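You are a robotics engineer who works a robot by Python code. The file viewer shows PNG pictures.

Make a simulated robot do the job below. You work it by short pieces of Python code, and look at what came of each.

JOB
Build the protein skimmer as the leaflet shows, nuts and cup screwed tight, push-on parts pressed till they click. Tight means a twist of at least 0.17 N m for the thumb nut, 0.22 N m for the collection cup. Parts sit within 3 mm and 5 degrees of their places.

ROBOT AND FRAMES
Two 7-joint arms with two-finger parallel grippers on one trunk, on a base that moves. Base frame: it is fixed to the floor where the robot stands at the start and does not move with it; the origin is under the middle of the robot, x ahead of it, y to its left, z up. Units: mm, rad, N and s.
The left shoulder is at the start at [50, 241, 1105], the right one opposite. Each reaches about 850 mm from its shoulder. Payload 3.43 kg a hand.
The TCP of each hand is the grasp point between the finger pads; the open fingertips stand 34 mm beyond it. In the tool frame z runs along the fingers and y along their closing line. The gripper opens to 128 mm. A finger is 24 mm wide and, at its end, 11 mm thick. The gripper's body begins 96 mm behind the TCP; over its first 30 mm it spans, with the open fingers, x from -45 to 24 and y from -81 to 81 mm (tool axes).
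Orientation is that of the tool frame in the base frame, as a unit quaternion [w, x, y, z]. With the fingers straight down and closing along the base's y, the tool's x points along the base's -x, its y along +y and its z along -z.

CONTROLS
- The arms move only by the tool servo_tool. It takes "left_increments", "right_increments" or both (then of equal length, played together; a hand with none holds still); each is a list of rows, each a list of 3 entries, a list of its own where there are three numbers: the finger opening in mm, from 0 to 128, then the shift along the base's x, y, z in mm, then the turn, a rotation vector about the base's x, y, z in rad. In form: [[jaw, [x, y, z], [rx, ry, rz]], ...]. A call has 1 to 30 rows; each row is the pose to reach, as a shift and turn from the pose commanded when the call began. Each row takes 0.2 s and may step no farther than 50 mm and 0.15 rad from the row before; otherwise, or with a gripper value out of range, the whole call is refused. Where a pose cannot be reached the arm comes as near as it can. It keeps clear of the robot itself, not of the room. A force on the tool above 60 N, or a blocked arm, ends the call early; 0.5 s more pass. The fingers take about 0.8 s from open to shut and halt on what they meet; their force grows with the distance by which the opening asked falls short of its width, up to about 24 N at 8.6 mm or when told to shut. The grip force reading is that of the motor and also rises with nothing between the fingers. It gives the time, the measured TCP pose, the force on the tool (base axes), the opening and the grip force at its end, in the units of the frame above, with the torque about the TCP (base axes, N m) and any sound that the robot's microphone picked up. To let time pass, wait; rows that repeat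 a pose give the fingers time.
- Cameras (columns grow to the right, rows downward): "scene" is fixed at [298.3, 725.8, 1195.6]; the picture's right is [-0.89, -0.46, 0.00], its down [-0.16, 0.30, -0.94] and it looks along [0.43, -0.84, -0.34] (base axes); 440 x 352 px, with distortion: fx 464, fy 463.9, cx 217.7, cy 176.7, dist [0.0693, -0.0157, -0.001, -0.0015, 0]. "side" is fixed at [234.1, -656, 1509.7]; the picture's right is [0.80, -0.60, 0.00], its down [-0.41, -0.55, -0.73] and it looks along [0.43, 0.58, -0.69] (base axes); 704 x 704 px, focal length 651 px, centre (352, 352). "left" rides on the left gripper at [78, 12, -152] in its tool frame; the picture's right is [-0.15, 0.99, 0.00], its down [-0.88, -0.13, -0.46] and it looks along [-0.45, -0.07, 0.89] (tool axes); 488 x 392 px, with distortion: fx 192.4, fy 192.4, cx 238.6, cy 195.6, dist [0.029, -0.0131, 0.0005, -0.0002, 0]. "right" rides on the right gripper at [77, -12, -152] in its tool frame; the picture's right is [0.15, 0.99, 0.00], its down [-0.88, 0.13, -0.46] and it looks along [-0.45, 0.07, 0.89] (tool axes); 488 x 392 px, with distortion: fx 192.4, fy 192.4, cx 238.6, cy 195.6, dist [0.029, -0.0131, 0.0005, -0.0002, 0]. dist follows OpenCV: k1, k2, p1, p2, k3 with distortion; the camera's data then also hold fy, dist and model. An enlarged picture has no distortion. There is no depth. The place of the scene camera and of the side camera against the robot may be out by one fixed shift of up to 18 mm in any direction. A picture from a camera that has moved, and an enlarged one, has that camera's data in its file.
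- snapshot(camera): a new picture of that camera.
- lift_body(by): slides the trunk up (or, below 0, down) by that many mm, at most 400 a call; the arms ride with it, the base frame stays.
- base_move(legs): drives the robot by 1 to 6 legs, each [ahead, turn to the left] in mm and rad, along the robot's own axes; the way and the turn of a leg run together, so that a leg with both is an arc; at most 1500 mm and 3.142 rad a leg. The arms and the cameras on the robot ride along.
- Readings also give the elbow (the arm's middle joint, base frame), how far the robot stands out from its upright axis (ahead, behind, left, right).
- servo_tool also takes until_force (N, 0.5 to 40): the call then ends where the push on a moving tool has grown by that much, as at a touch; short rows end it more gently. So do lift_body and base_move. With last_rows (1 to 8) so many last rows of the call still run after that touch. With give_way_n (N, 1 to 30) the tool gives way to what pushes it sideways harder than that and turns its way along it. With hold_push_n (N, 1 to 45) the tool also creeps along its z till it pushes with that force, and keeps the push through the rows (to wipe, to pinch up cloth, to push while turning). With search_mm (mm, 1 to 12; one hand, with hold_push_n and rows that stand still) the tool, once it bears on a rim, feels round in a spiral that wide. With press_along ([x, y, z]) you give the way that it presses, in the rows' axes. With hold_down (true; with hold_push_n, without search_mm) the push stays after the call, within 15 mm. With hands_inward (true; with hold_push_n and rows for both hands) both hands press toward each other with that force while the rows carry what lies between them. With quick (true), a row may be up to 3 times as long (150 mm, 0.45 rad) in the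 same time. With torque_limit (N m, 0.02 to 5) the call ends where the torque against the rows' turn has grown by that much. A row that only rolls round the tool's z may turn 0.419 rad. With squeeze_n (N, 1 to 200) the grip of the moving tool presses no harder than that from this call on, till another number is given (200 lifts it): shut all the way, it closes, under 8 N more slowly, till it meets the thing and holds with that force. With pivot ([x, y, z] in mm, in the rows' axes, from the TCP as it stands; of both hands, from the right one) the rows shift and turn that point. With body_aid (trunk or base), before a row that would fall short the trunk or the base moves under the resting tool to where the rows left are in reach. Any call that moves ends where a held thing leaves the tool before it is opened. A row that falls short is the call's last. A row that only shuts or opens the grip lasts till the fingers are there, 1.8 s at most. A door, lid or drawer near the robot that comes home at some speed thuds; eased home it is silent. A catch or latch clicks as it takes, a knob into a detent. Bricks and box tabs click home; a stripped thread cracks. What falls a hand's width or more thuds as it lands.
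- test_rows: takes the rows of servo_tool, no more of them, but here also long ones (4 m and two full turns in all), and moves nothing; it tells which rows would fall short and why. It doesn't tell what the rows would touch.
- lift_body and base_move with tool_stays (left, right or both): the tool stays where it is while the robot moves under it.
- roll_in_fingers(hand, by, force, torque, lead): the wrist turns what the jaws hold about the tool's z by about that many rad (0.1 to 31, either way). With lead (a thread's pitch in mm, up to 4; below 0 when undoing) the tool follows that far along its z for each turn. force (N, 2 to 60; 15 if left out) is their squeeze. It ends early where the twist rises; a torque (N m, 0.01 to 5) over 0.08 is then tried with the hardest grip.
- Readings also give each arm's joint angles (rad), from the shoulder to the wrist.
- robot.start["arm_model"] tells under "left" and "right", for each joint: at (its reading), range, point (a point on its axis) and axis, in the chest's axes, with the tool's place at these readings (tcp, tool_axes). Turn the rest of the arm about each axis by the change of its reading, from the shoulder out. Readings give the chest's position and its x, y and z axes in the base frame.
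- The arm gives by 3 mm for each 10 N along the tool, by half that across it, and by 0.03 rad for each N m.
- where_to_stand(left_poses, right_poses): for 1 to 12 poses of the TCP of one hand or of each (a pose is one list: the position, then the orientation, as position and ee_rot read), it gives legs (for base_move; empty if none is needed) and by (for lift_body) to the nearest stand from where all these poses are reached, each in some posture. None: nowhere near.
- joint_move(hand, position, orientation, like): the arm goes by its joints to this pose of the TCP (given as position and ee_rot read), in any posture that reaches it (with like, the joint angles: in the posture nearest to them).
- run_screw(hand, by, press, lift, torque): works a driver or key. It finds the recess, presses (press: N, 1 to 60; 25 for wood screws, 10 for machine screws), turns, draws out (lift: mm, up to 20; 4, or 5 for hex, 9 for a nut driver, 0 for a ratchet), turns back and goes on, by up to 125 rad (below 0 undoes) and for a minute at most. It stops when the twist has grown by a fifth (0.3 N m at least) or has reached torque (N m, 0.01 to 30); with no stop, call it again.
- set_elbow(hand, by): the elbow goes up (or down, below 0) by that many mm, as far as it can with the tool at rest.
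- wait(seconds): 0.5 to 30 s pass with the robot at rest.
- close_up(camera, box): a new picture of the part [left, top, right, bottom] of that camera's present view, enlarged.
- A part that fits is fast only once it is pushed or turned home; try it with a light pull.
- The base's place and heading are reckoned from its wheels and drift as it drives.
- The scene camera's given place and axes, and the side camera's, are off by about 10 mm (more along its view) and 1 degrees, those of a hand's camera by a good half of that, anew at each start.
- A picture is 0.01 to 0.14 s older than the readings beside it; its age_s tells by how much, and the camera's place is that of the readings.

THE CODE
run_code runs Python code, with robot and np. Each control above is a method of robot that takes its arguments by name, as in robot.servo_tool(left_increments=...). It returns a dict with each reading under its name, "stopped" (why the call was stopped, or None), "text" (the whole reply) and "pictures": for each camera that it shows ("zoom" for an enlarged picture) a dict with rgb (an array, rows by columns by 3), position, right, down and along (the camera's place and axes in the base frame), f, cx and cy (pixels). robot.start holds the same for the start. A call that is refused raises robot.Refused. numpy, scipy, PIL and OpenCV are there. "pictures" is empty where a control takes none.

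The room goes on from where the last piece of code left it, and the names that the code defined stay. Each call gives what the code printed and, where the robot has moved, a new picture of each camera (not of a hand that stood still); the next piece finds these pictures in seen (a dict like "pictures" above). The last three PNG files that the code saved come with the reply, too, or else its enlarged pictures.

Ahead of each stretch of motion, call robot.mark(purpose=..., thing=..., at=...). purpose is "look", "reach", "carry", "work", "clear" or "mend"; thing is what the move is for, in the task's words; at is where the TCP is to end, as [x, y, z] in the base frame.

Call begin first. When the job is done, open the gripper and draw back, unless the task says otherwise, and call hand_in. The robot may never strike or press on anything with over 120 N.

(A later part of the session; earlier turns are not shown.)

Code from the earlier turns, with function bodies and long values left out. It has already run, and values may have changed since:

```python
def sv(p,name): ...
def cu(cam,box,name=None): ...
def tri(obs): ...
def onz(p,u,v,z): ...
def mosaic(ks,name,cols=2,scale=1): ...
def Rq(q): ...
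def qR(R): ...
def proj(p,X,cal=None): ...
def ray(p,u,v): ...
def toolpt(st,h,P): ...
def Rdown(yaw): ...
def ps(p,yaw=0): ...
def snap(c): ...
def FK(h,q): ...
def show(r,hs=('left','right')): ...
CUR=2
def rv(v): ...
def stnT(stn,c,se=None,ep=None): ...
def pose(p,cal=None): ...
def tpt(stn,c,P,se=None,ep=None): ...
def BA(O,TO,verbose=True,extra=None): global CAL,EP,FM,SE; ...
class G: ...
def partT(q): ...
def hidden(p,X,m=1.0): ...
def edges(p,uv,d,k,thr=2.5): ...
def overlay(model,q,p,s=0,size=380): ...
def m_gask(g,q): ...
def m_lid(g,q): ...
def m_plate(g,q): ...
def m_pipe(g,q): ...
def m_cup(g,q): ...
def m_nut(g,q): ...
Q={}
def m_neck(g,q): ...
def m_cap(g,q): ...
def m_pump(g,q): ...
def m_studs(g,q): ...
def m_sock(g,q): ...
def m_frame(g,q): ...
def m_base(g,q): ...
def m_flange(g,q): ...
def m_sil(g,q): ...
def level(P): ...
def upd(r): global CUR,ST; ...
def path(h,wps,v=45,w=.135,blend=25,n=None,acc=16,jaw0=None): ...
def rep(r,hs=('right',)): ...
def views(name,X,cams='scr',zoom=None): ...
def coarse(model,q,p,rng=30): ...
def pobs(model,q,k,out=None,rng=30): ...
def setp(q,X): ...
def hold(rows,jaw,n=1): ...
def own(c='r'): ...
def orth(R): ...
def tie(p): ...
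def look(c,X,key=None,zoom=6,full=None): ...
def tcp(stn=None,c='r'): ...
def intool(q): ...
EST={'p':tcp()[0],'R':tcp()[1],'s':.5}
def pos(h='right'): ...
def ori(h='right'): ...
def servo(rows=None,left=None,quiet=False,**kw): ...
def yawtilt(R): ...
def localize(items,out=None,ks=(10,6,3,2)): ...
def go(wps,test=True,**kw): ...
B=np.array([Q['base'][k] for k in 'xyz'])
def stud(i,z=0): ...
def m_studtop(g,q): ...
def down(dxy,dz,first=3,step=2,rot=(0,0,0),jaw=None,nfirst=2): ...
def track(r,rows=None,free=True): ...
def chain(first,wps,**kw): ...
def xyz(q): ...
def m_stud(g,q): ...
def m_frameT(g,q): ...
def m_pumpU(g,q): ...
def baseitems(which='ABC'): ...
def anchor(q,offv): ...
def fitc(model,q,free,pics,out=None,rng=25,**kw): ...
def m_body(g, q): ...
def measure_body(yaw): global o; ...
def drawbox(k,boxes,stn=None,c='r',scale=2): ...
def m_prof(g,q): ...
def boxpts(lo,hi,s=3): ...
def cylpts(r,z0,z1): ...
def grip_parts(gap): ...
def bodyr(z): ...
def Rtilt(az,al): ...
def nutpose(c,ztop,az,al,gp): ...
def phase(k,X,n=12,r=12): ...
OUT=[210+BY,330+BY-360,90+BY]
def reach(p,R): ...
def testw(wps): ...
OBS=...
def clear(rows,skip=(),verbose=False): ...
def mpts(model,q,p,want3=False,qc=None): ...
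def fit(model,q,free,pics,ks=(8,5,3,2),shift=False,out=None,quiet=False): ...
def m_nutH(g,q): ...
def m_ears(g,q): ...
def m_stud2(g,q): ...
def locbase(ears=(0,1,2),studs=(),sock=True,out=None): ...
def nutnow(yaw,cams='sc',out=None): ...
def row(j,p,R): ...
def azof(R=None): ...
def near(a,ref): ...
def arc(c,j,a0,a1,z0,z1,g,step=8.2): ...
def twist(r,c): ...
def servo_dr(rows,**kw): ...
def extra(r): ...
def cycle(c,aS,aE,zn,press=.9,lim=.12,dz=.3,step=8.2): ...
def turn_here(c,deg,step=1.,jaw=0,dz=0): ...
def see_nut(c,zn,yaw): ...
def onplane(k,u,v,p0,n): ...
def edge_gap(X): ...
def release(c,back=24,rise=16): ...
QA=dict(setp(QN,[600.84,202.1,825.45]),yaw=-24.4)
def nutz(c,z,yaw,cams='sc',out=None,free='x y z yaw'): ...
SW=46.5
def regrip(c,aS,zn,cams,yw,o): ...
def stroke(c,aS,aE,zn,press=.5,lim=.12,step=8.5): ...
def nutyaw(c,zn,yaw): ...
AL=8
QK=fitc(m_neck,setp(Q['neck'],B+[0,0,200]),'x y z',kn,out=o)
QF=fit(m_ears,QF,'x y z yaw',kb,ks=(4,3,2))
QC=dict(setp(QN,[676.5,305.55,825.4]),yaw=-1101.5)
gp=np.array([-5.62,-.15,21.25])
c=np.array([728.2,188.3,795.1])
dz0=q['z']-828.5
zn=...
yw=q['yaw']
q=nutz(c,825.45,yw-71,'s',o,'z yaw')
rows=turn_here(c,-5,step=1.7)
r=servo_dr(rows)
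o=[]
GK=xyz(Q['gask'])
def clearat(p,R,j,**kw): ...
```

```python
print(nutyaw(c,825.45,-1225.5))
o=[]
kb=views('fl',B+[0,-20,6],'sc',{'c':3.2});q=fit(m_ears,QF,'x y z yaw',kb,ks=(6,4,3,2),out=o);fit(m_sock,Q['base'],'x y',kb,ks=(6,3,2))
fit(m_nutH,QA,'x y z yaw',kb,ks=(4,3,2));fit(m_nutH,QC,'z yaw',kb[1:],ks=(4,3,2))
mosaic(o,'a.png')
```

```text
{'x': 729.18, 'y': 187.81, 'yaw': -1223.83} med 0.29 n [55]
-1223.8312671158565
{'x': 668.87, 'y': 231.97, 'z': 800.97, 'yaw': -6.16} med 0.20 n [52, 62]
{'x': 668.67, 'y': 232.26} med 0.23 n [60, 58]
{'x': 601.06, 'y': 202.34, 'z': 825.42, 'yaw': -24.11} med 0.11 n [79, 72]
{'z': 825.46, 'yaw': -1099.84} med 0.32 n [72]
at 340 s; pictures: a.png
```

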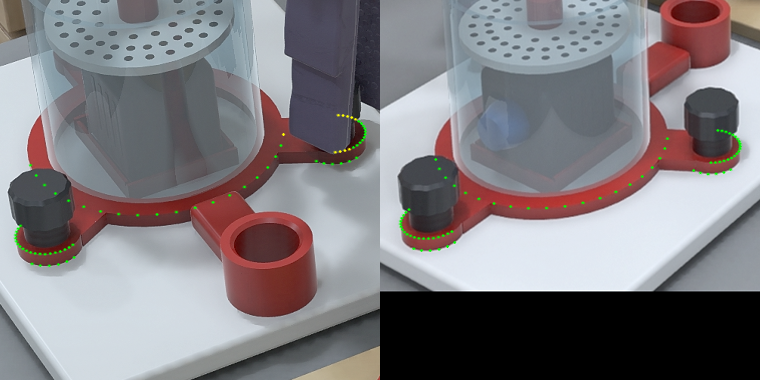

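```python
r=servo_dr(turn_here(c,-4,step=1.4));rep(r);print(twist(r,c));print(nutyaw(c,825.45,-1227))
```

```text
t 340.8 stopped None
right [732.2, 178.8, 845.5] yaw 110.22 tilt [-3.3   7.46] F [-0.1, -3.5, 1.1] T [-0.07, -0.07, 0.23] gap 23.7 23.7 q [1.384, 0.435, -1.747, 1.166, -1.522, 1.171, 2.381] elb [620.3, -109.5, 1169.9]
  >> right joints allow a turn about the tool's z of: [0.524, -5.411]
  >> stops so far: 1
0.215
{'x': 728.98, 'y': 186.97, 'yaw': -1223.98} med 0.34 n [57]
-1223.9811128425465
at 341 s; pictures: scene, right, side, 521_zoom.png
```

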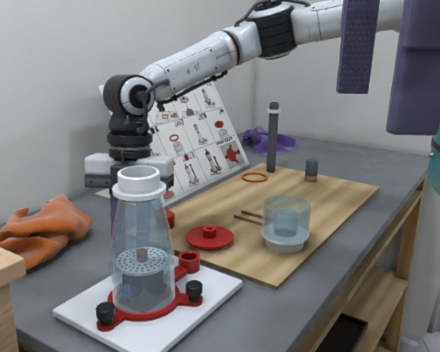

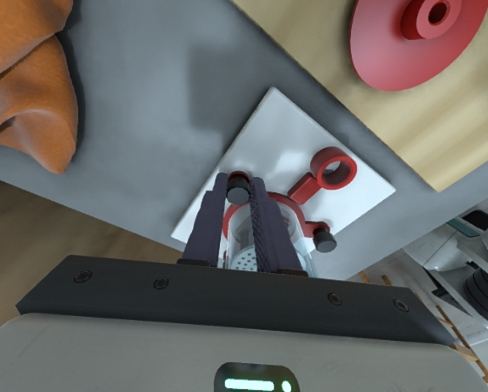

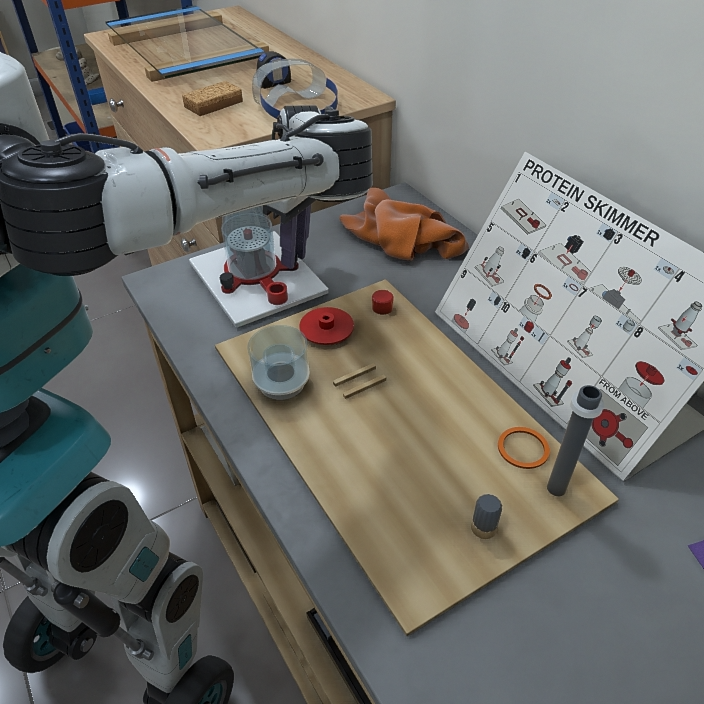

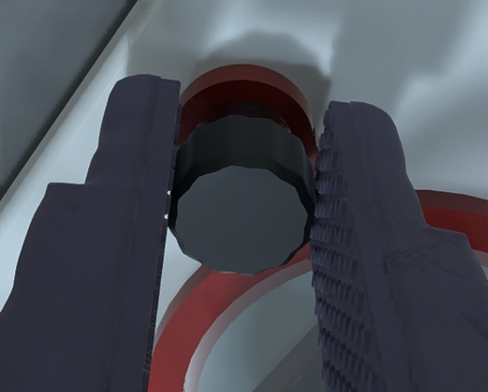

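```python
robot.mark(purpose='clear',thing='thumb nut',at=[745,165,872])
rows=chain([[31,[0,0,0],[0,0,0.015]]],[(pos()+[2,-2,26],Rtilt(-55,8),32)])
assert clear(rows)>4
r=servo(rows)
OBS['nutB']=(stud(1)[:2],[0,826],[12.5,12.5])
robot.mark(purpose='reach',thing='gasket',at=[GK[0],GK[1],823])
rows=go([([752,110,900],Rtilt(-25,7),40),([752,-130,895],Rtilt(55,2),80),([GK[0],GK[1]+25,865],-100,86),([GK[0],GK[1],836],-100,86)],blend=10,acc=14)
assert clear(rows)>7
r=servo(rows)
o=[];k=views('gask',GK,zoom={'r':3.5});q=fitc(m_gask,Q['gask'],'x y z',k[2:],out=o);g=intool(q);print(g)
EST['R']=orth(EST['R']+tcp()[1]);print(EST['p']);anchor(Q['gask'],g);print(EST['p'],yawtilt(EST['R']))
mosaic(o,'a.png')
```

```text
clearance {'body': (11.0, 0, 'tip'), 'sock': (45.9, 0, 'tip')}
t 342.3 stopped None
right [734.6, 179.2, 871.4] yaw 124.81 tilt [-4.74  6.73] F [-0.4, -0.3, -0.4] T [0.02, 0.02, -0.01] gap 31.0 0.0 q [1.421, 0.44, -1.719, 1.157, -1.484, 1.246, 2.105] elb [626.8, -111.0, 1180.8]
  >> right joints allow a turn about the tool's z of: [0.873, -5.061]
  >> stops so far: 1
clearance {'pipe': (11.9, 22, 'box'), 'body': (25.9, 0, 'tip'), 'sock': (47.7, 1, 'tip'), 'nutB': (14.6, 0, 'tip')}
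t 347.3 stopped None
right [755.0, -362.6, 838.0] yaw -100.23 tilt [ 0.06 -0.25] F [0.9, 0.3, -0.7] T [0.0, 0.01, 0.05] gap 86.7 0.1 q [1.292, 1.491, -1.789, 1.258, -1.433, 1.093, -1.213] elb [486.4, -391.7, 1210.0]
  >> right joints allow a turn about the tool's z of: [4.189, -1.745]
  >> stops so far: 1
{'x': 754.97, 'y': -363.85, 'z': 793.69} med 0.06 n [118]
[-1.67 -0.36 44.43]
[ 754.94 -363.21  837.26]
[ 755.47 -362.51  837.46] (-100.14, array([ 0.02, -0.2 ]))
at 347 s; pictures: scene, right, side, a.png
```

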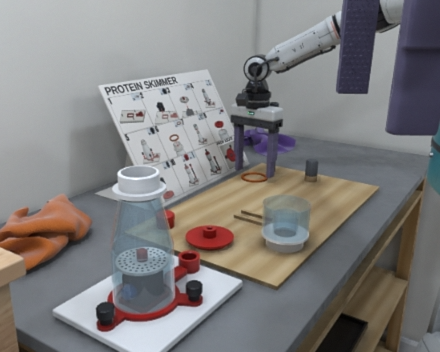

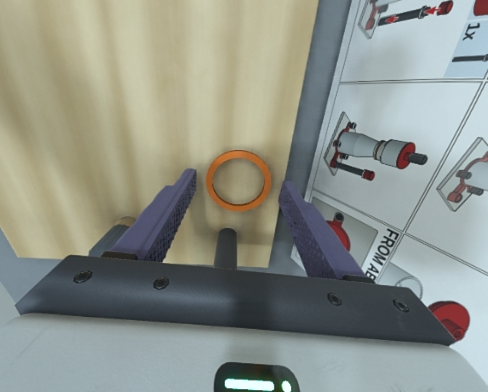

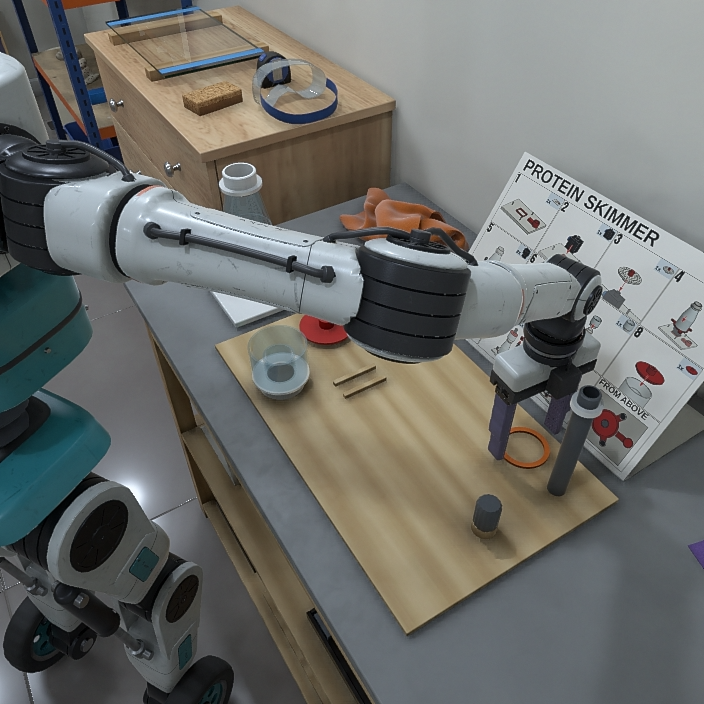

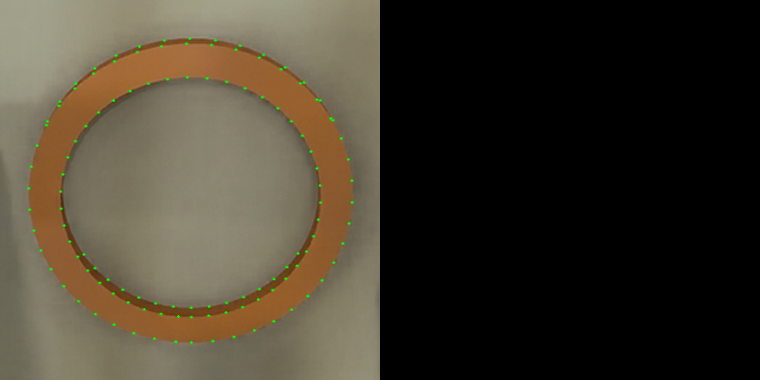

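```python
r=servo_dr(path('right',[([GK[0],GK[1],823.25],-100,80)],acc=8));rep(r)
o=[];k=views('gask',GK,zoom={'r':3.5});q=fitc(m_gask,Q['gask'],'x y z',k[2:],out=o);g=intool(q);print(g)
mosaic(k,'a.png',3)
```

```text
t 348.1 stopped None
right [755.7, -365.3, 824.0] yaw -100.14 tilt [ 0.06 -0.25] F [0.2, -0.6, 1.7] T [0.0, 0.01, -0.01] gap 80.5 0.0 q [1.258, 1.466, -1.803, 1.222, -1.407, 1.051, -1.234] elb [491.7, -387.1, 1207.1]
  >> right joints allow a turn about the tool's z of: [4.189, -1.745]
  >> stops so far: 1
{'x': 755.35, 'y': -363.92, 'z': 793.98} med 0.07 n [118]
[ 0.74 -0.68 29.96]
at 348 s; pictures: scene, right, side
```

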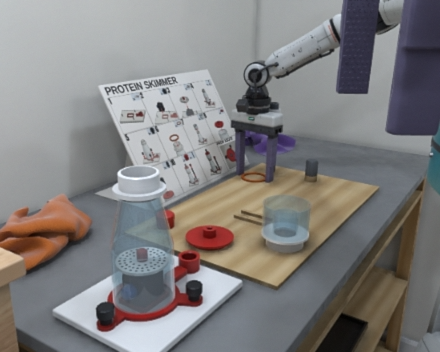

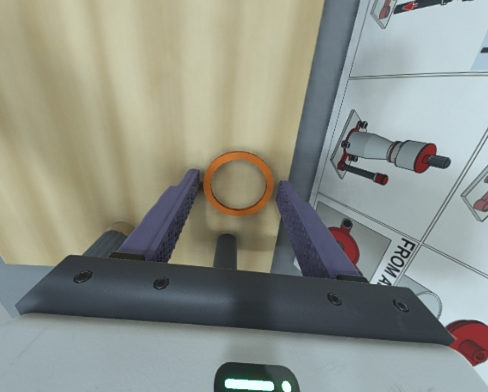

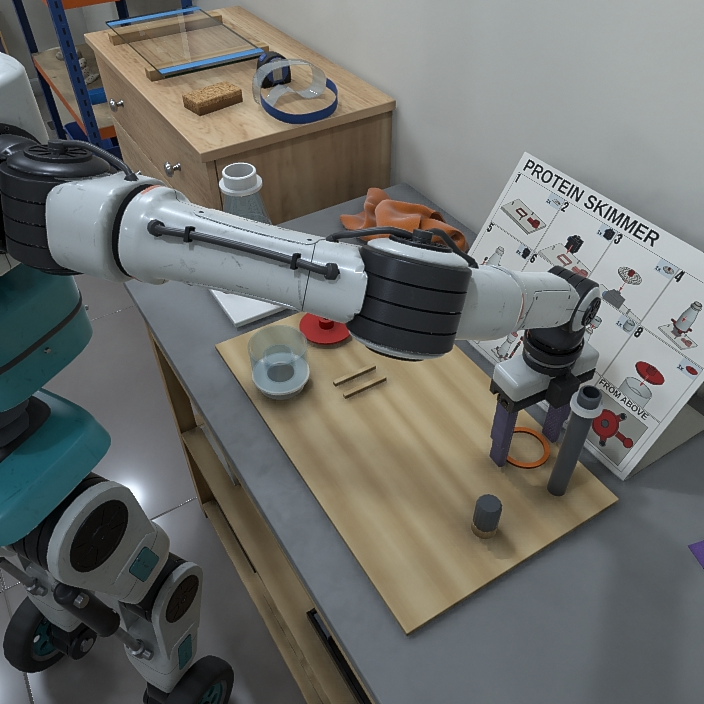

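```python
d=(ori()@np.array([.6,-.5,0])+[0,0,.8]).tolist()
r=servo_dr([[76,d,[0,0,0]],[0,d,[0,0,0]]],squeeze_n=15);rep(r)
assert 66<r['right_finger_gap']<73
o=[];k=views('gask',GK,'r',zoom={'r':3.5});q=fitc(m_gask,Q['gask'],'x y z rx ry',k,out=o);off=intool(q);print(off)
anchor(Q['gask'],off)
NK=np.array([669.0,232.0,994.9])
tg=NK+[0,0,8.5]-Rdown(-90)@off
robot.mark(purpose='carry',thing='gasket',at=(tg-[0,0,26]).tolist())
rows=go([(pos()+[2,10,35],None,0),([740,-160,925],None,0),([690,110,1045],-90,0),(tg+[0,0,16],None,0),(tg,None,0)],blend=9,acc=12,v=42)
assert clear(rows)>6
r=servo(rows)
def heldfit(m,q,off,name,cams='scr',zoom=None,dz=0,free='x y z rx ry',out=None):
    p,R=tcp();q0=setp(q,p+R@off);k=views(name,xyz(q0)+[0,0,dz],cams,zoom);q0.update(rx=0,ry=0)
    qh=fit(m,q0,free,k[-1:],out=out,ks=(6,4,3,2));print(' hand',intool(qh))
    qf=fitc(m,qh,free,k[:-1],out=out,rng=14)
    return qf,qh,k
qf,qh,k=heldfit(m_gask,Q['gask'],off,'gask',zoom={'r':3,'c':5},dz=-10,out=o)
def m_neckF(g,q): g.sil(q['ro'],-8,-q['h']);g.circ(q['rf'],-q['h'],[(-95,95)]);g.circ(q['rf'],-q['h']-q['hf'],'front')
qk=fit(m_neckF,setp(QK,NK),'x y z',k[:2],ks=(4,3,2),out=o)
qk2=fitc(m_neck,setp(QK,NK),'x y z',k[2:],out=o,rng=8);print('hand: neck - gasket',xyz(qk2)-xyz(qh),' fixed:',xyz(qk)-xyz(qf))
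mosaic(o,'a.png',4)
```

```text
t 348.9 stopped None
right [755.5, -365.3, 824.0] yaw -100.14 tilt [ 0.06 -0.25] F [0.1, 0.5, -0.3] T [-0.03, 0.03, 0.03] gap 70.1 13.7 q [1.258, 1.468, -1.801, 1.225, -1.408, 1.052, -1.232] elb [491.6, -387.2, 1204.6]
  >> right joints allow a turn about the tool's z of: [4.189, -1.745]
  >> stops so far: 1
{'x': 755.63, 'y': -364.07, 'z': 794.29, 'rx': 0.08, 'ry': -0.2} med 0.07 n [114]
[ 0.67 -0.2  29.65]
clearance {'pipe': (14.5, 0, 'box'), 'body': (7.5, 19, 'tip')}
t 353.3 stopped None
right [669.9, 233.0, 1032.3] yaw -90.00 tilt [-0.08 -0.08] F [-0.5, 0.7, 0.2] T [-0.01, 0.0, -0.01] gap 70.1 13.6 q [1.679, 0.29, -1.597, 1.314, -1.471, 1.6, -0.099] elb [620.1, -63.9, 1256.6]
  >> right joints allow a turn about the tool's z of: [3.142, -2.793]
  >> stops so far: 1
{'x': 669.68, 'y': 233.32, 'z': 1002.62, 'rx': 0.08, 'ry': 0.03} med 0.13 n [111]
 hand [ 0.71 -0.2  29.81]
{'x': 669.55, 'y': 232.7, 'z': 1003.04, 'rx': 0.25, 'ry': 0.05} med 0.12 n [94, 86]
{'x': 669.0, 'y': 232.03, 'z': 994.89} med 0.16 n [57, 57]
{'x': 669.12, 'y': 232.66, 'z': 994.72} med 0.12 n [92]
hand: neck - gasket [-0.56 -0.66 -7.9 ]  fixed: [-0.55 -0.68 -8.15]
at 353 s; pictures: scene, right, side, a.png
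```

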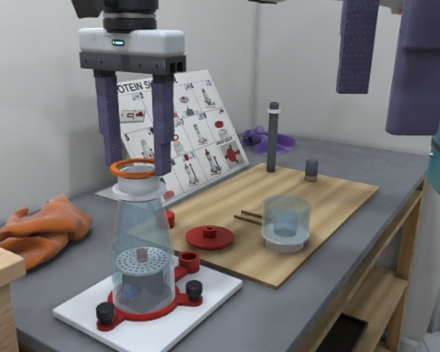

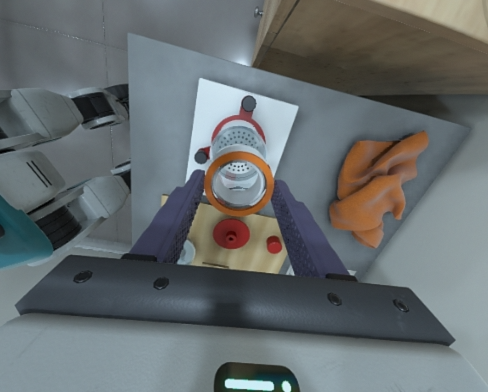

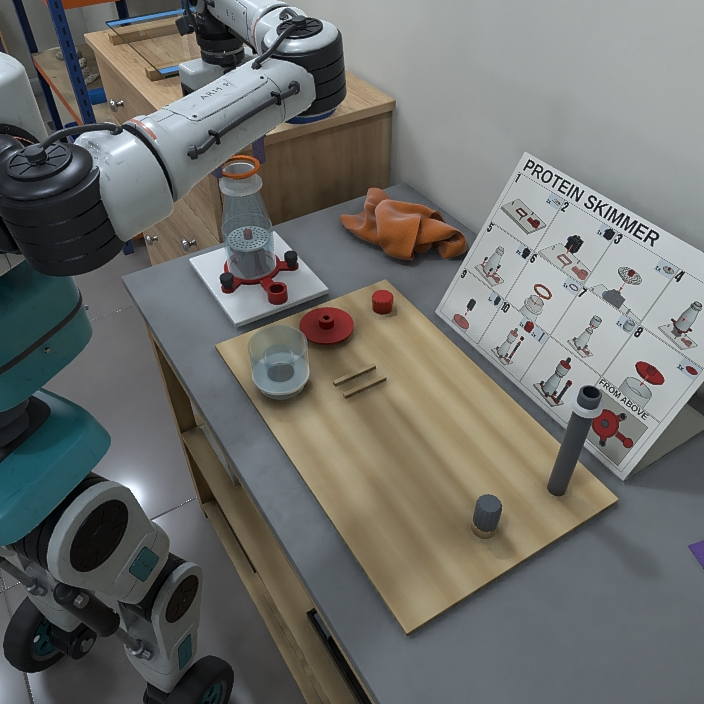

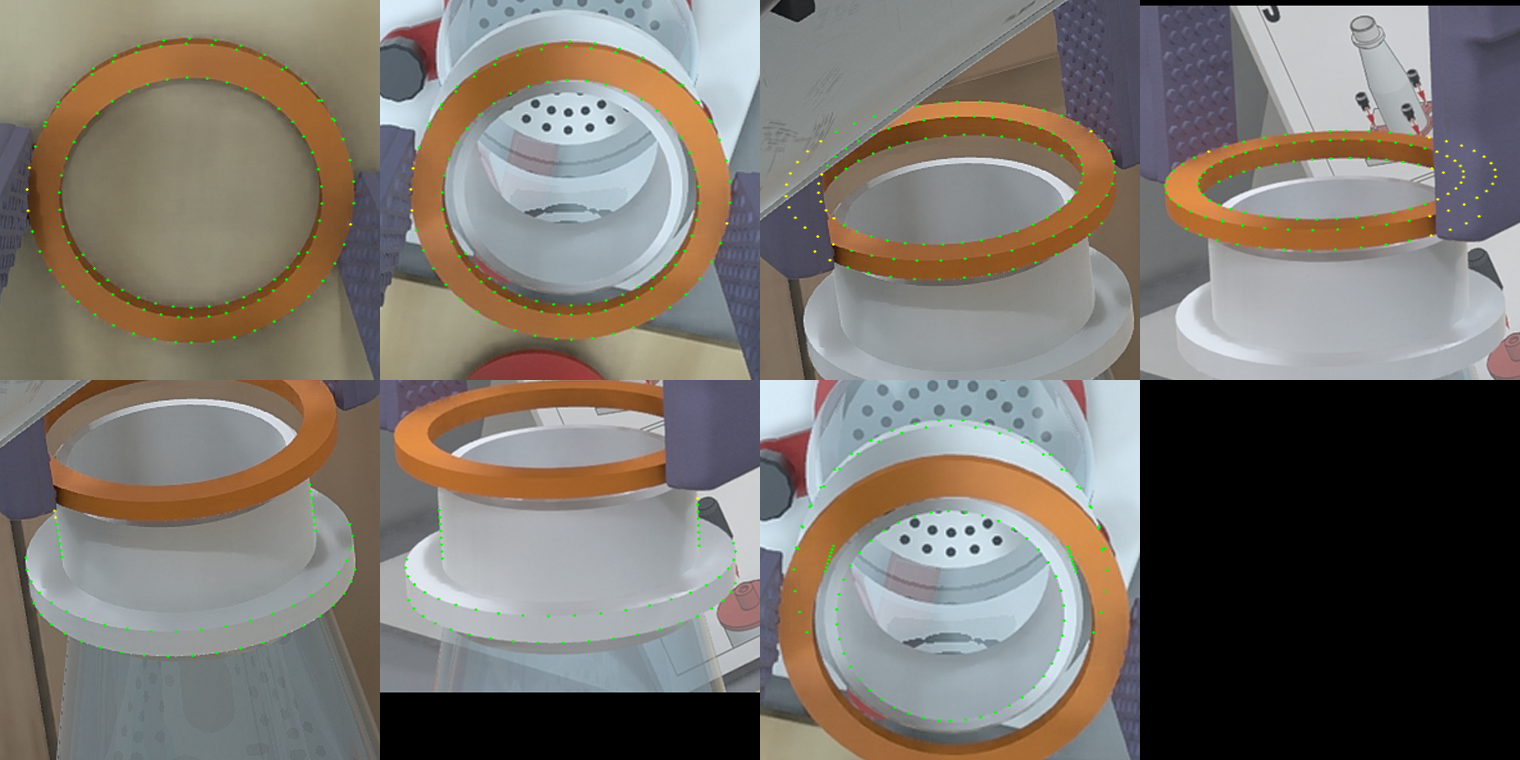

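```python
anchor(qf,off)
r=servo_dr(down((-.55,-.7),27,first=2.5,step=2.2),until_force=5);rep(r)
def m_gaskF(g,q): g.circ(q['ro'],0,[(-105,105)]);g.circ(q['ri'],0,[(-70,70)]);g.circ(q['ro'],-q['h'],[(-75,75)])
o=[];qf,qh,k=heldfit(m_gaskF,Q['gask'],off,'gask',zoom={'r':3,'c':5},out=o);mosaic(o,'a.png',3)
```

```text
t 356.8 stopped stopped in row 14 (right hand): the force on the tool changed by as much as was asked; the commanded pose now lies on the row's line, as far along as the tool got
right [669.0, 230.7, 1008.7] yaw -90.00 tilt [0.08 0.08] F [0.8, 0.3, -1.1] T [0.02, -0.03, 0.02] gap 70.1 13.1 q [1.642, 0.298, -1.616, 1.335, -1.499, 1.562, -0.089] elb [620.4, -66.3, 1244.8]
  >> right joints allow a turn about the tool's z of: [3.142, -2.793]
  >> stops so far: 1
  >> stopped in row 14 (right hand): the force on the tool changed by as much as was asked; the commanded pose now lies on the row's line, as far along as the tool got
{'x': 668.68, 'y': 232.25, 'z': 979.68, 'rx': 0.91, 'ry': -0.31} med 0.14 n [55]
 hand [ 0.83 -0.17 29.69]
{'x': 668.59, 'y': 231.64, 'z': 979.4, 'rx': 1.22, 'ry': -0.21} med 0.12 n [48, 44]
at 357 s; pictures: scene, right, side, a.png
```

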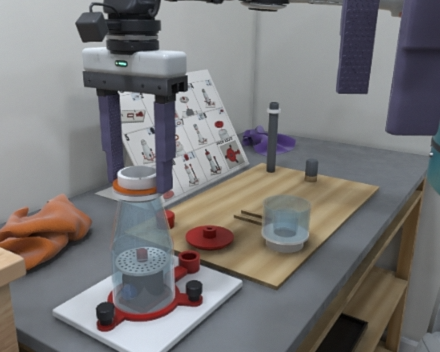

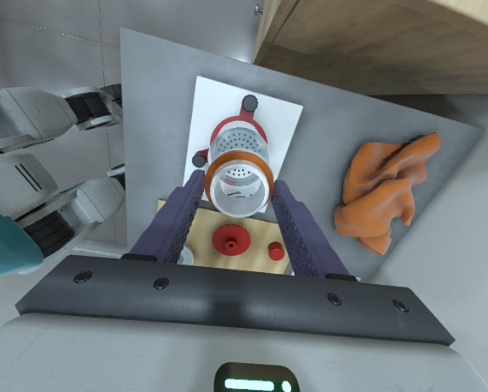

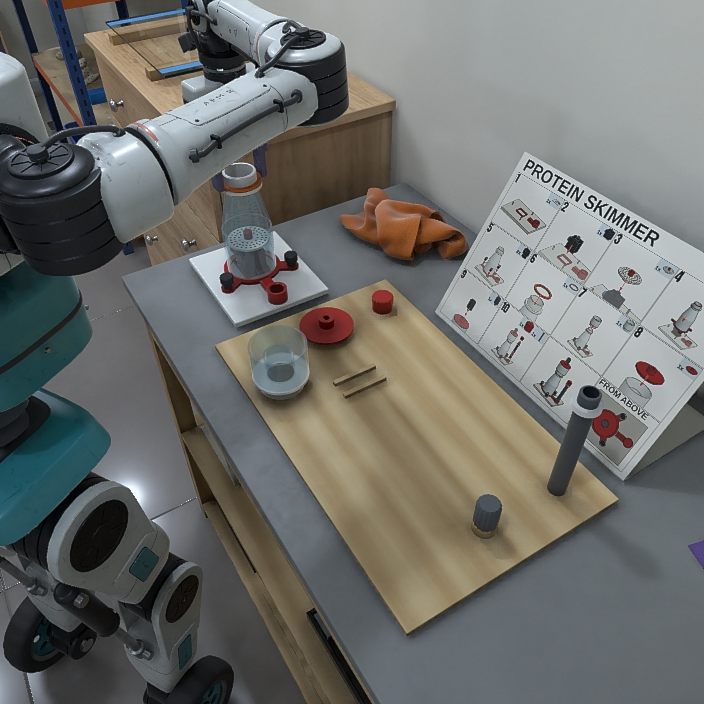

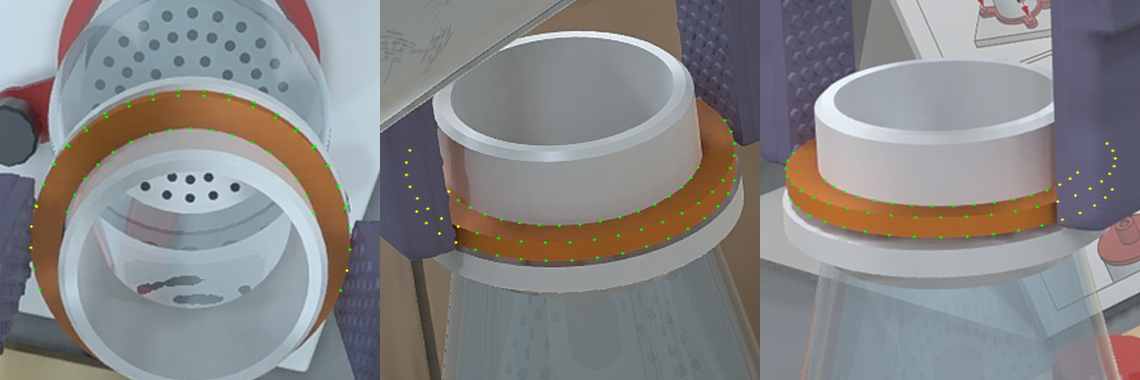

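```python
anchor(qf,off)
robot.mark(purpose='work',thing='gasket',at=[669,231.3,1007])
r=servo_dr([[0,[.35-.05*z,.3-.07*z,-z],[0,0,0]] for z in(1.2,2.5,4,5.5,7)],squeeze_n=200);rep(r)
o=[];qf,qh,k=heldfit(m_gaskF,Q['gask'],off,'gask',zoom={'r':3,'c':5},out=o);mosaic(o,'a.png',3)
```

```text
t 358.0 stopped None
right [668.0, 230.5, 1006.9] yaw -90.00 tilt [0. 0.] F [-1.1, -0.7, 7.6] T [-0.13, 0.08, 0.03] gap 69.7 23.4 q [1.637, 0.297, -1.618, 1.332, -1.503, 1.559, -0.093] elb [620.5, -65.0, 1244.9]
  >> right joints allow a turn about the tool's z of: [3.142, -2.793]
  >> stops so far: 1
{'x': 668.25, 'y': 232.0, 'z': 977.07, 'rx': 0.41, 'ry': -0.52} med 0.12 n [52]
 hand [ 0.86 -0.2  29.67]
{'x': 668.67, 'y': 231.66, 'z': 977.64, 'rx': 0.59, 'ry': -0.18} med 0.12 n [47, 43]
at 358 s; pictures: scene, side, a.png
```

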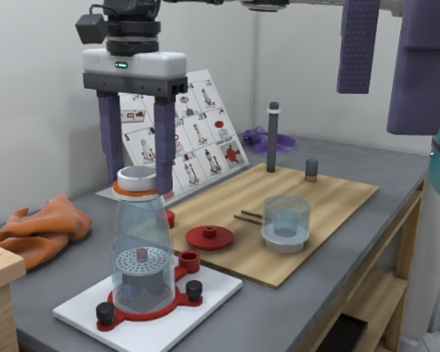

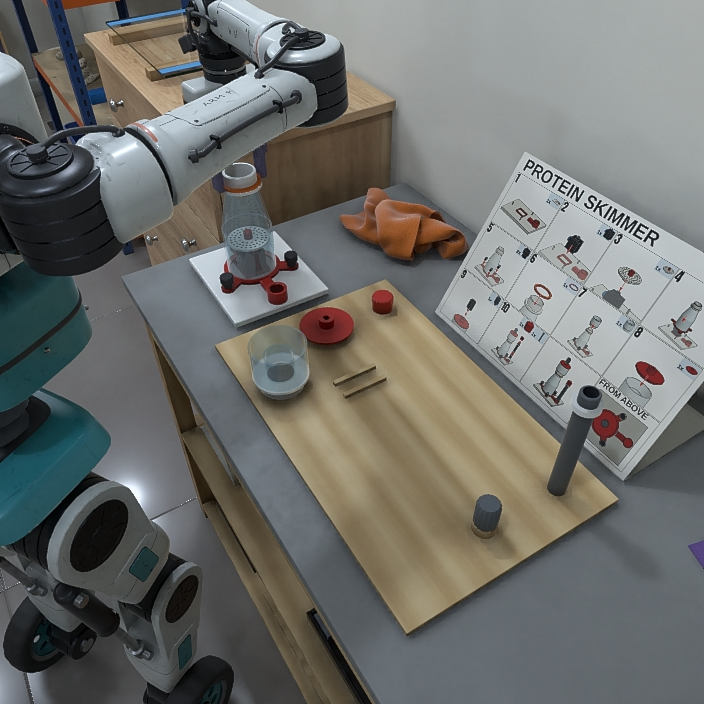

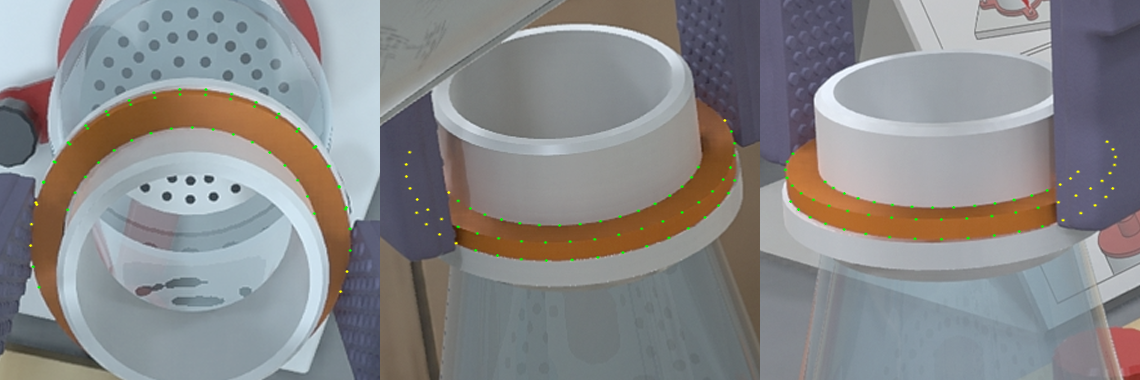

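```python
r=servo_dr([[0,[0,0,-2],[-.008,.002,0]],[0,[0,0,-4],[-.011,.003,0]]]);rep(r)
o=[];qf,qh,k=heldfit(m_gaskF,Q['gask'],off,'gask',zoom={'r':3,'c':5},out=o);mosaic(o,'a.png',3)
```

```text
t 358.6 stopped None
right [668.0, 230.7, 1006.8] yaw -90.16 tilt [-0.   -0.32] F [0.4, 0.8, 17.1] T [0.02, 0.05, 0.04] gap 69.7 23.7 q [1.637, 0.291, -1.62, 1.321, -1.503, 1.564, -0.096] elb [621.9, -63.1, 1247.1]
  >> right joints allow a turn about the tool's z of: [3.142, -2.793]
  >> stops so far: 1
{'x': 668.74, 'y': 232.42, 'z': 977.73, 'rx': 0.2, 'ry': -0.41} med 0.14 n [52]
 hand [ 0.84 -0.21 29.87]
{'x': 668.64, 'y': 231.73, 'z': 977.58, 'rx': 0.27, 'ry': -0.19} med 0.11 n [45, 43]
at 359 s; pictures: scene, side, a.png
```

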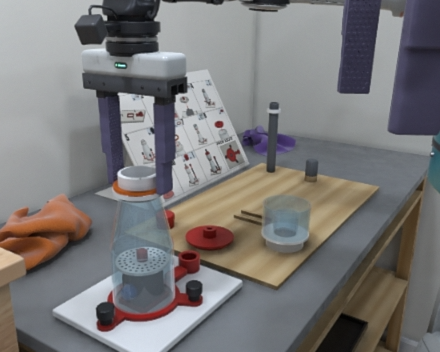

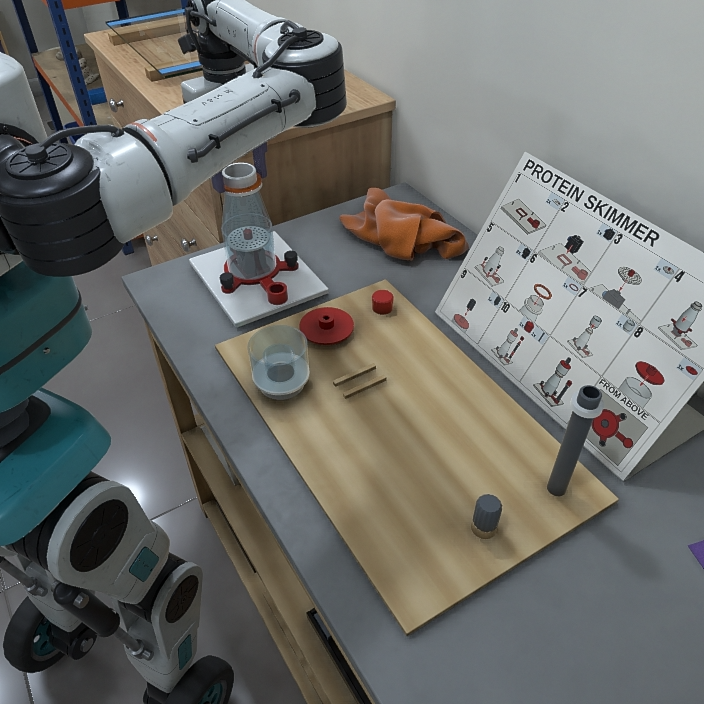

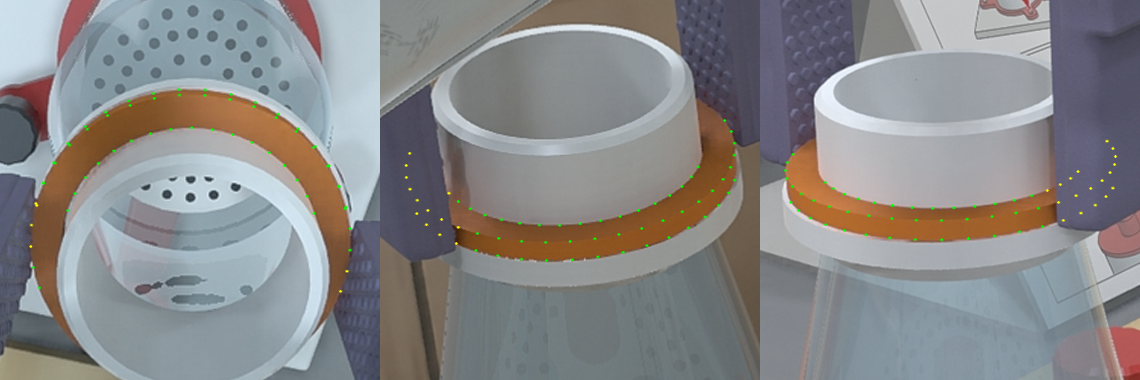

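```python
robot.mark(purpose='clear',thing='gasket',at=[668.6,231,1007.5])
r=servo_dr([[0,[0,0,8.7],[.011,-.003,0]],[90,[0,0,8.7],[.011,-.003,0]]]);rep(r)
CU=xyz(Q['cup'])
robot.mark(purpose='reach',thing='collection cup',at=[CU[0],CU[1],869])
rows=go([([668,230,1052],None,92),([620,120,1040],-60,105),([CU[0]+3,CU[1]+8,955],-10,108),([CU[0],CU[1],912],-10,108)],blend=12)
assert clear(rows)>5
r=servo(rows)
o=[];k=views('cup',CU-[0,0,15],'r',zoom={'r':2.2});q=fitc(m_cup,Q['cup'],'x y z',k,out=o,rng=10);g=intool(q);print(g)
EST['R']=orth(EST['R']+tcp()[1]);print(EST['p']);anchor(Q['cup'],g);print(EST['p'])
k=views('gask',NK-[0,0,15],'sc');fit(m_gaskF,dict(qf,rx=0,ry=0),'x y z rx ry',k,out=o,ks=(4,3,2));fit(m_neck,setp(QK,NK),'x y z',k,ks=(3,2))
mosaic(o,'a.png',3)
```

```text
t 359.7 stopped None
right [668.1, 230.5, 1006.8] yaw -90.16 tilt [-0.08 -0.24] F [0.7, 0.0, 0.2] T [-0.01, 0.03, -0.05] gap 89.6 0.1 q [1.639, 0.295, -1.618, 1.33, -1.503, 1.564, -0.091] elb [620.3, -63.4, 1245.6]
  >> right joints allow a turn about the tool's z of: [3.142, -2.793]
  >> stops so far: 1
clearance {'cup': (12.2, 14, 'tip'), 'body': (17.3, 0, 'tip')}
t 363.2 stopped None
right [551.7, -47.8, 912.1] yaw -9.98 tilt [0. 0.] F [-0.4, -0.8, 0.4] T [0.02, 0.0, -0.03] gap 107.6 0.1 q [1.429, 1.26, -1.747, 2.393, -1.831, 1.395, -1.361] elb [543.9, -345.9, 1204.5]
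  >> right joints allow a turn about the tool's z of: [4.363, -1.571]
  >> stops so far: 1
{'x': 552.76, 'y': -48.34, 'z': 871.05} med 0.09 n [121]
[-0.78 -0.5  41.65]
[552.76 -48.41 912.04]
[552.91 -48.26 912.65]
{'x': 668.59, 'y': 231.75, 'z': 977.4, 'rx': 0.09, 'ry': 0.04} med 0.08 n [1, 61]
{'x': 668.96, 'y': 232.12, 'z': 994.98} med 0.17 n [11, 103]
at 363 s; pictures: scene, right, side, a.png
```

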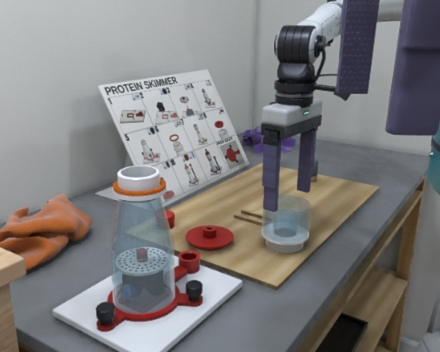

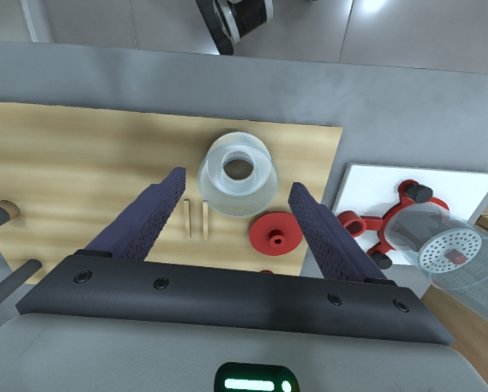

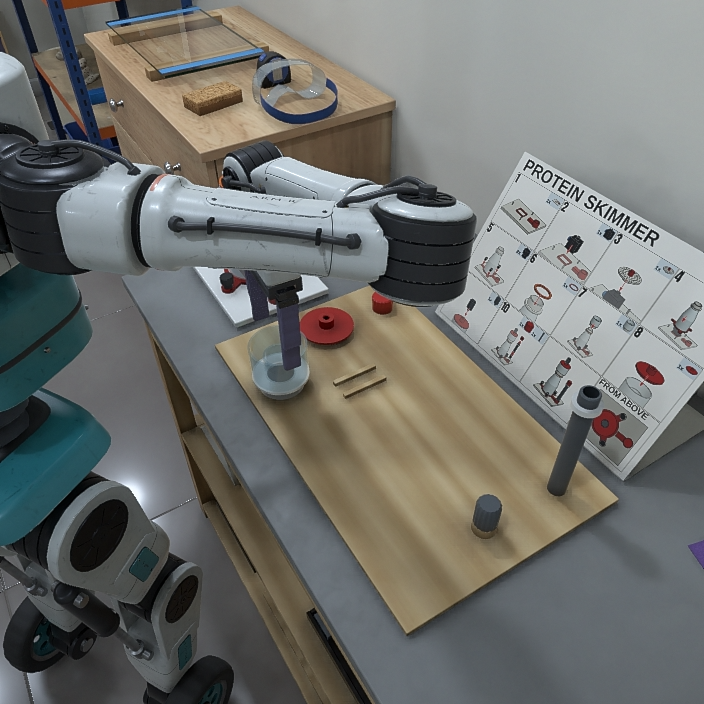

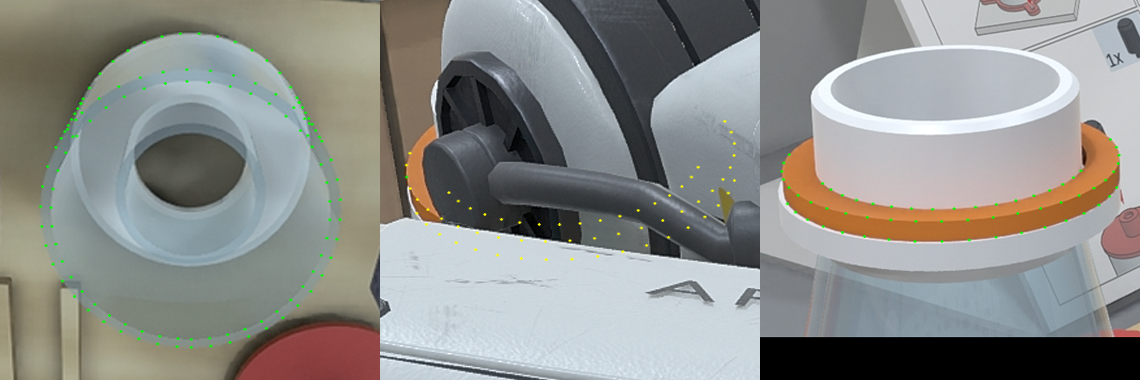

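```python
r=servo(hold(path('right',[([CU[0],CU[1],869],-10,104)]),0,1))
assert 85<r['right_finger_gap']<90
OBS.pop('cup')
o=[];k=views('cup',CU-[0,0,15],'r',zoom={'r':2.});q=fitc(m_cup,Q['cup'],'x y z',k,out=o,rng=10);off=intool(q);print(off)
tg=NK+[0,0,82.3+5]-Rdown(62)@off
robot.mark(purpose='carry',thing='collection cup',at=(tg-[0,0,18]).tolist())
rows=go([(pos()+[4,6,45],None,0),([630,105,1085],45,0),(tg+[-3,-10,16],62,0),(tg,None,0)],blend=9,acc=12,v=42)
print(np.array([pos()+a[1] for a in rows]).round())
r=servo(rows)
def m_cupC(g,q):
    m_cup(g,q)
    if g.c in 'sc': g.circ(q['rc'],-q['H'],[(-75,75)])
    if g.c=='c': g.sil(q['rc'],-70,-q['H'])
qf,qh,k=heldfit(m_cupC,Q['cup'],off,'cup',zoom={'r':2,'c':3.5,'s':5.5},dz=-50,out=o)
qk=fit(m_gaskF,setp(Q['gask'],[668.6,231.75,977.4]),'x y z',k[:2],ks=(4,3,2))
R,t=partT(qf);print('collar',t+R@[0,0,-82.1],NK)
mosaic(o,'a.png',4)
```

```text
t 365.1 stopped None
right [552.6, -50.7, 868.5] yaw -9.98 tilt [-0.01 -0.11] F [-0.2, 0.0, -0.1] T [0.02, 0.0, 0.02] gap 86.4 23.9 q [1.325, 1.225, -1.801, 2.33, -1.96, 1.304, -1.353] elb [546.0, -335.7, 1193.2]
  >> right joints allow a turn about the tool's z of: [4.363, -1.571]
  >> stops so far: 1
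{'x': 552.66, 'y': -50.37, 'z': 871.6} med 0.14 n [115]
[ 0.48 -0.32 -2.57]
[[ 555.  -48.  881.]
 [ 557.  -44.  904.]
 [ 564.  -30.  929.]
 [ 574.   -9.  953.]
 [ 584.   11.  977.]
 [ 594.   32. 1001.]
 [ 604.   53. 1025.]
 [ 615.   74. 1049.]
 [ 625.   94. 1073.]
 [ 636.  124. 1087.]
 [ 648.  164. 1090.]
 [ 658.  197. 1093.]
 [ 665.  220. 1093.]
 [ 668.  229. 1084.]
 [ 669.  233. 1080.]]
t 368.4 stopped None
right [670.7, 232.1, 1079.2] yaw 62.10 tilt [0.14 0.22] F [-0.4, 0.6, -1.3] T [0.0, 0.01, 0.01] gap 86.4 23.5 q [1.73, 0.278, -1.525, 1.281, -1.45, 1.696, -2.766] elb [615.5, -62.3, 1274.6]
  >> right joints allow a turn about the tool's z of: [6.109, -0.175]
  >> stops so far: 1
{'x': 669.88, 'y': 232.25, 'z': 1081.68, 'rx': 0.32, 'ry': -0.13} med 0.11 n [112]
 hand [ 0.38 -0.31 -2.53]
{'x': 670.28, 'y': 232.09, 'z': 1082.03, 'rx': 0.32, 'ry': -0.02} med 0.15 n [61, 130]
{'x': 668.61, 'y': 231.56, 'z': 977.37} med 0.16 n [61, 51]
collar [670.31 232.55 999.93] [669.  232.  994.9]
at 368 s; pictures: scene, right, side, a.png
```

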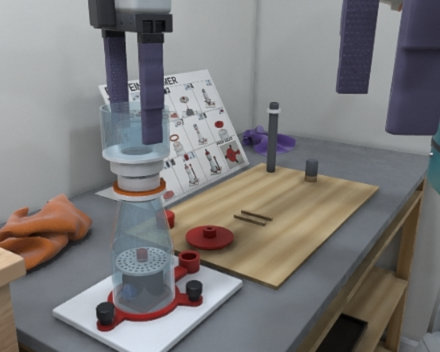

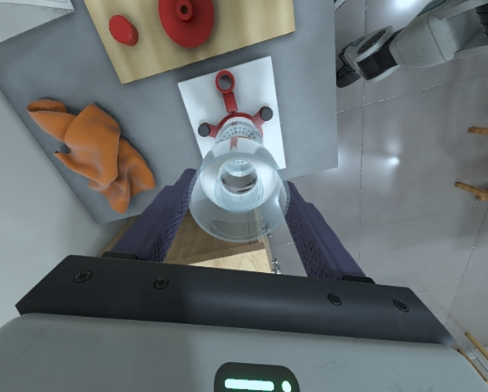

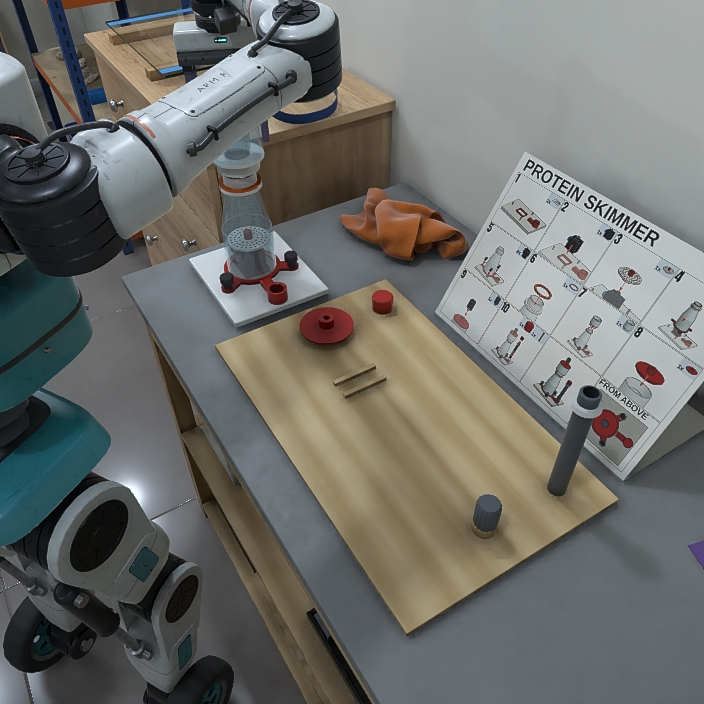

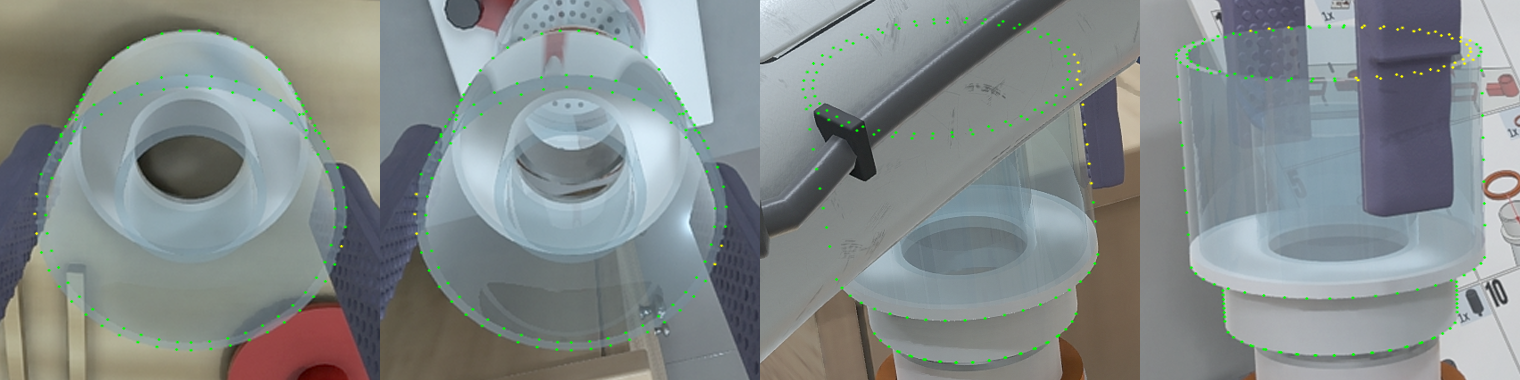

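```python
anchor(qf,off)
robot.mark(purpose='work',thing='collection cup',at=[669,232,1057])
r=servo_dr(down((-1.3,-.1),23,first=3,step=1.6,rot=(-.3,0,0)),until_force=5);rep(r)
o=[];qf,qh,k=heldfit(m_cupC,Q['cup'],off,'cup',zoom={'r':2,'c':3.5,'s':5.5},dz=-50,out=o)
R,t=partT(qf);print('collar',t+R@[0,0,-82.1],NK);mosaic(o,'a.png',3)
```

```text
t 371.9 stopped stopped in row 15 (right hand): the force on the tool changed by as much as was asked; the commanded pose now lies on the row's line, as far along as the tool got
right [667.6, 230.9, 1059.3] yaw 62.01 tilt [-0.2  -0.12] F [2.4, 1.0, -1.9] T [0.03, 0.09, 0.01] gap 86.4 23.7 q [1.7, 0.283, -1.539, 1.299, -1.47, 1.672, -2.756] elb [617.4, -62.4, 1265.2]
  >> right joints allow a turn about the tool's z of: [5.76, -0.175]
  >> stops so far: 1
  >> stopped in row 15 (right hand): the force on the tool changed by as much as was asked; the commanded pose now lies on the row's line, as far along as the tool got
{'x': 668.4, 'y': 230.28, 'z': 1062.67, 'rx': 0.02, 'ry': -0.02} med 0.11 n [110]
 hand [ 0.49 -0.29 -2.57]
{'x': 669.02, 'y': 231.94, 'z': 1062.65, 'rx': 0.12, 'ry': -0.08} med 0.21 n [78, 126]
collar [669.13 232.11 980.55] [669.  232.  994.9]
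at 372 s; pictures: scene, right, side, a.png
```

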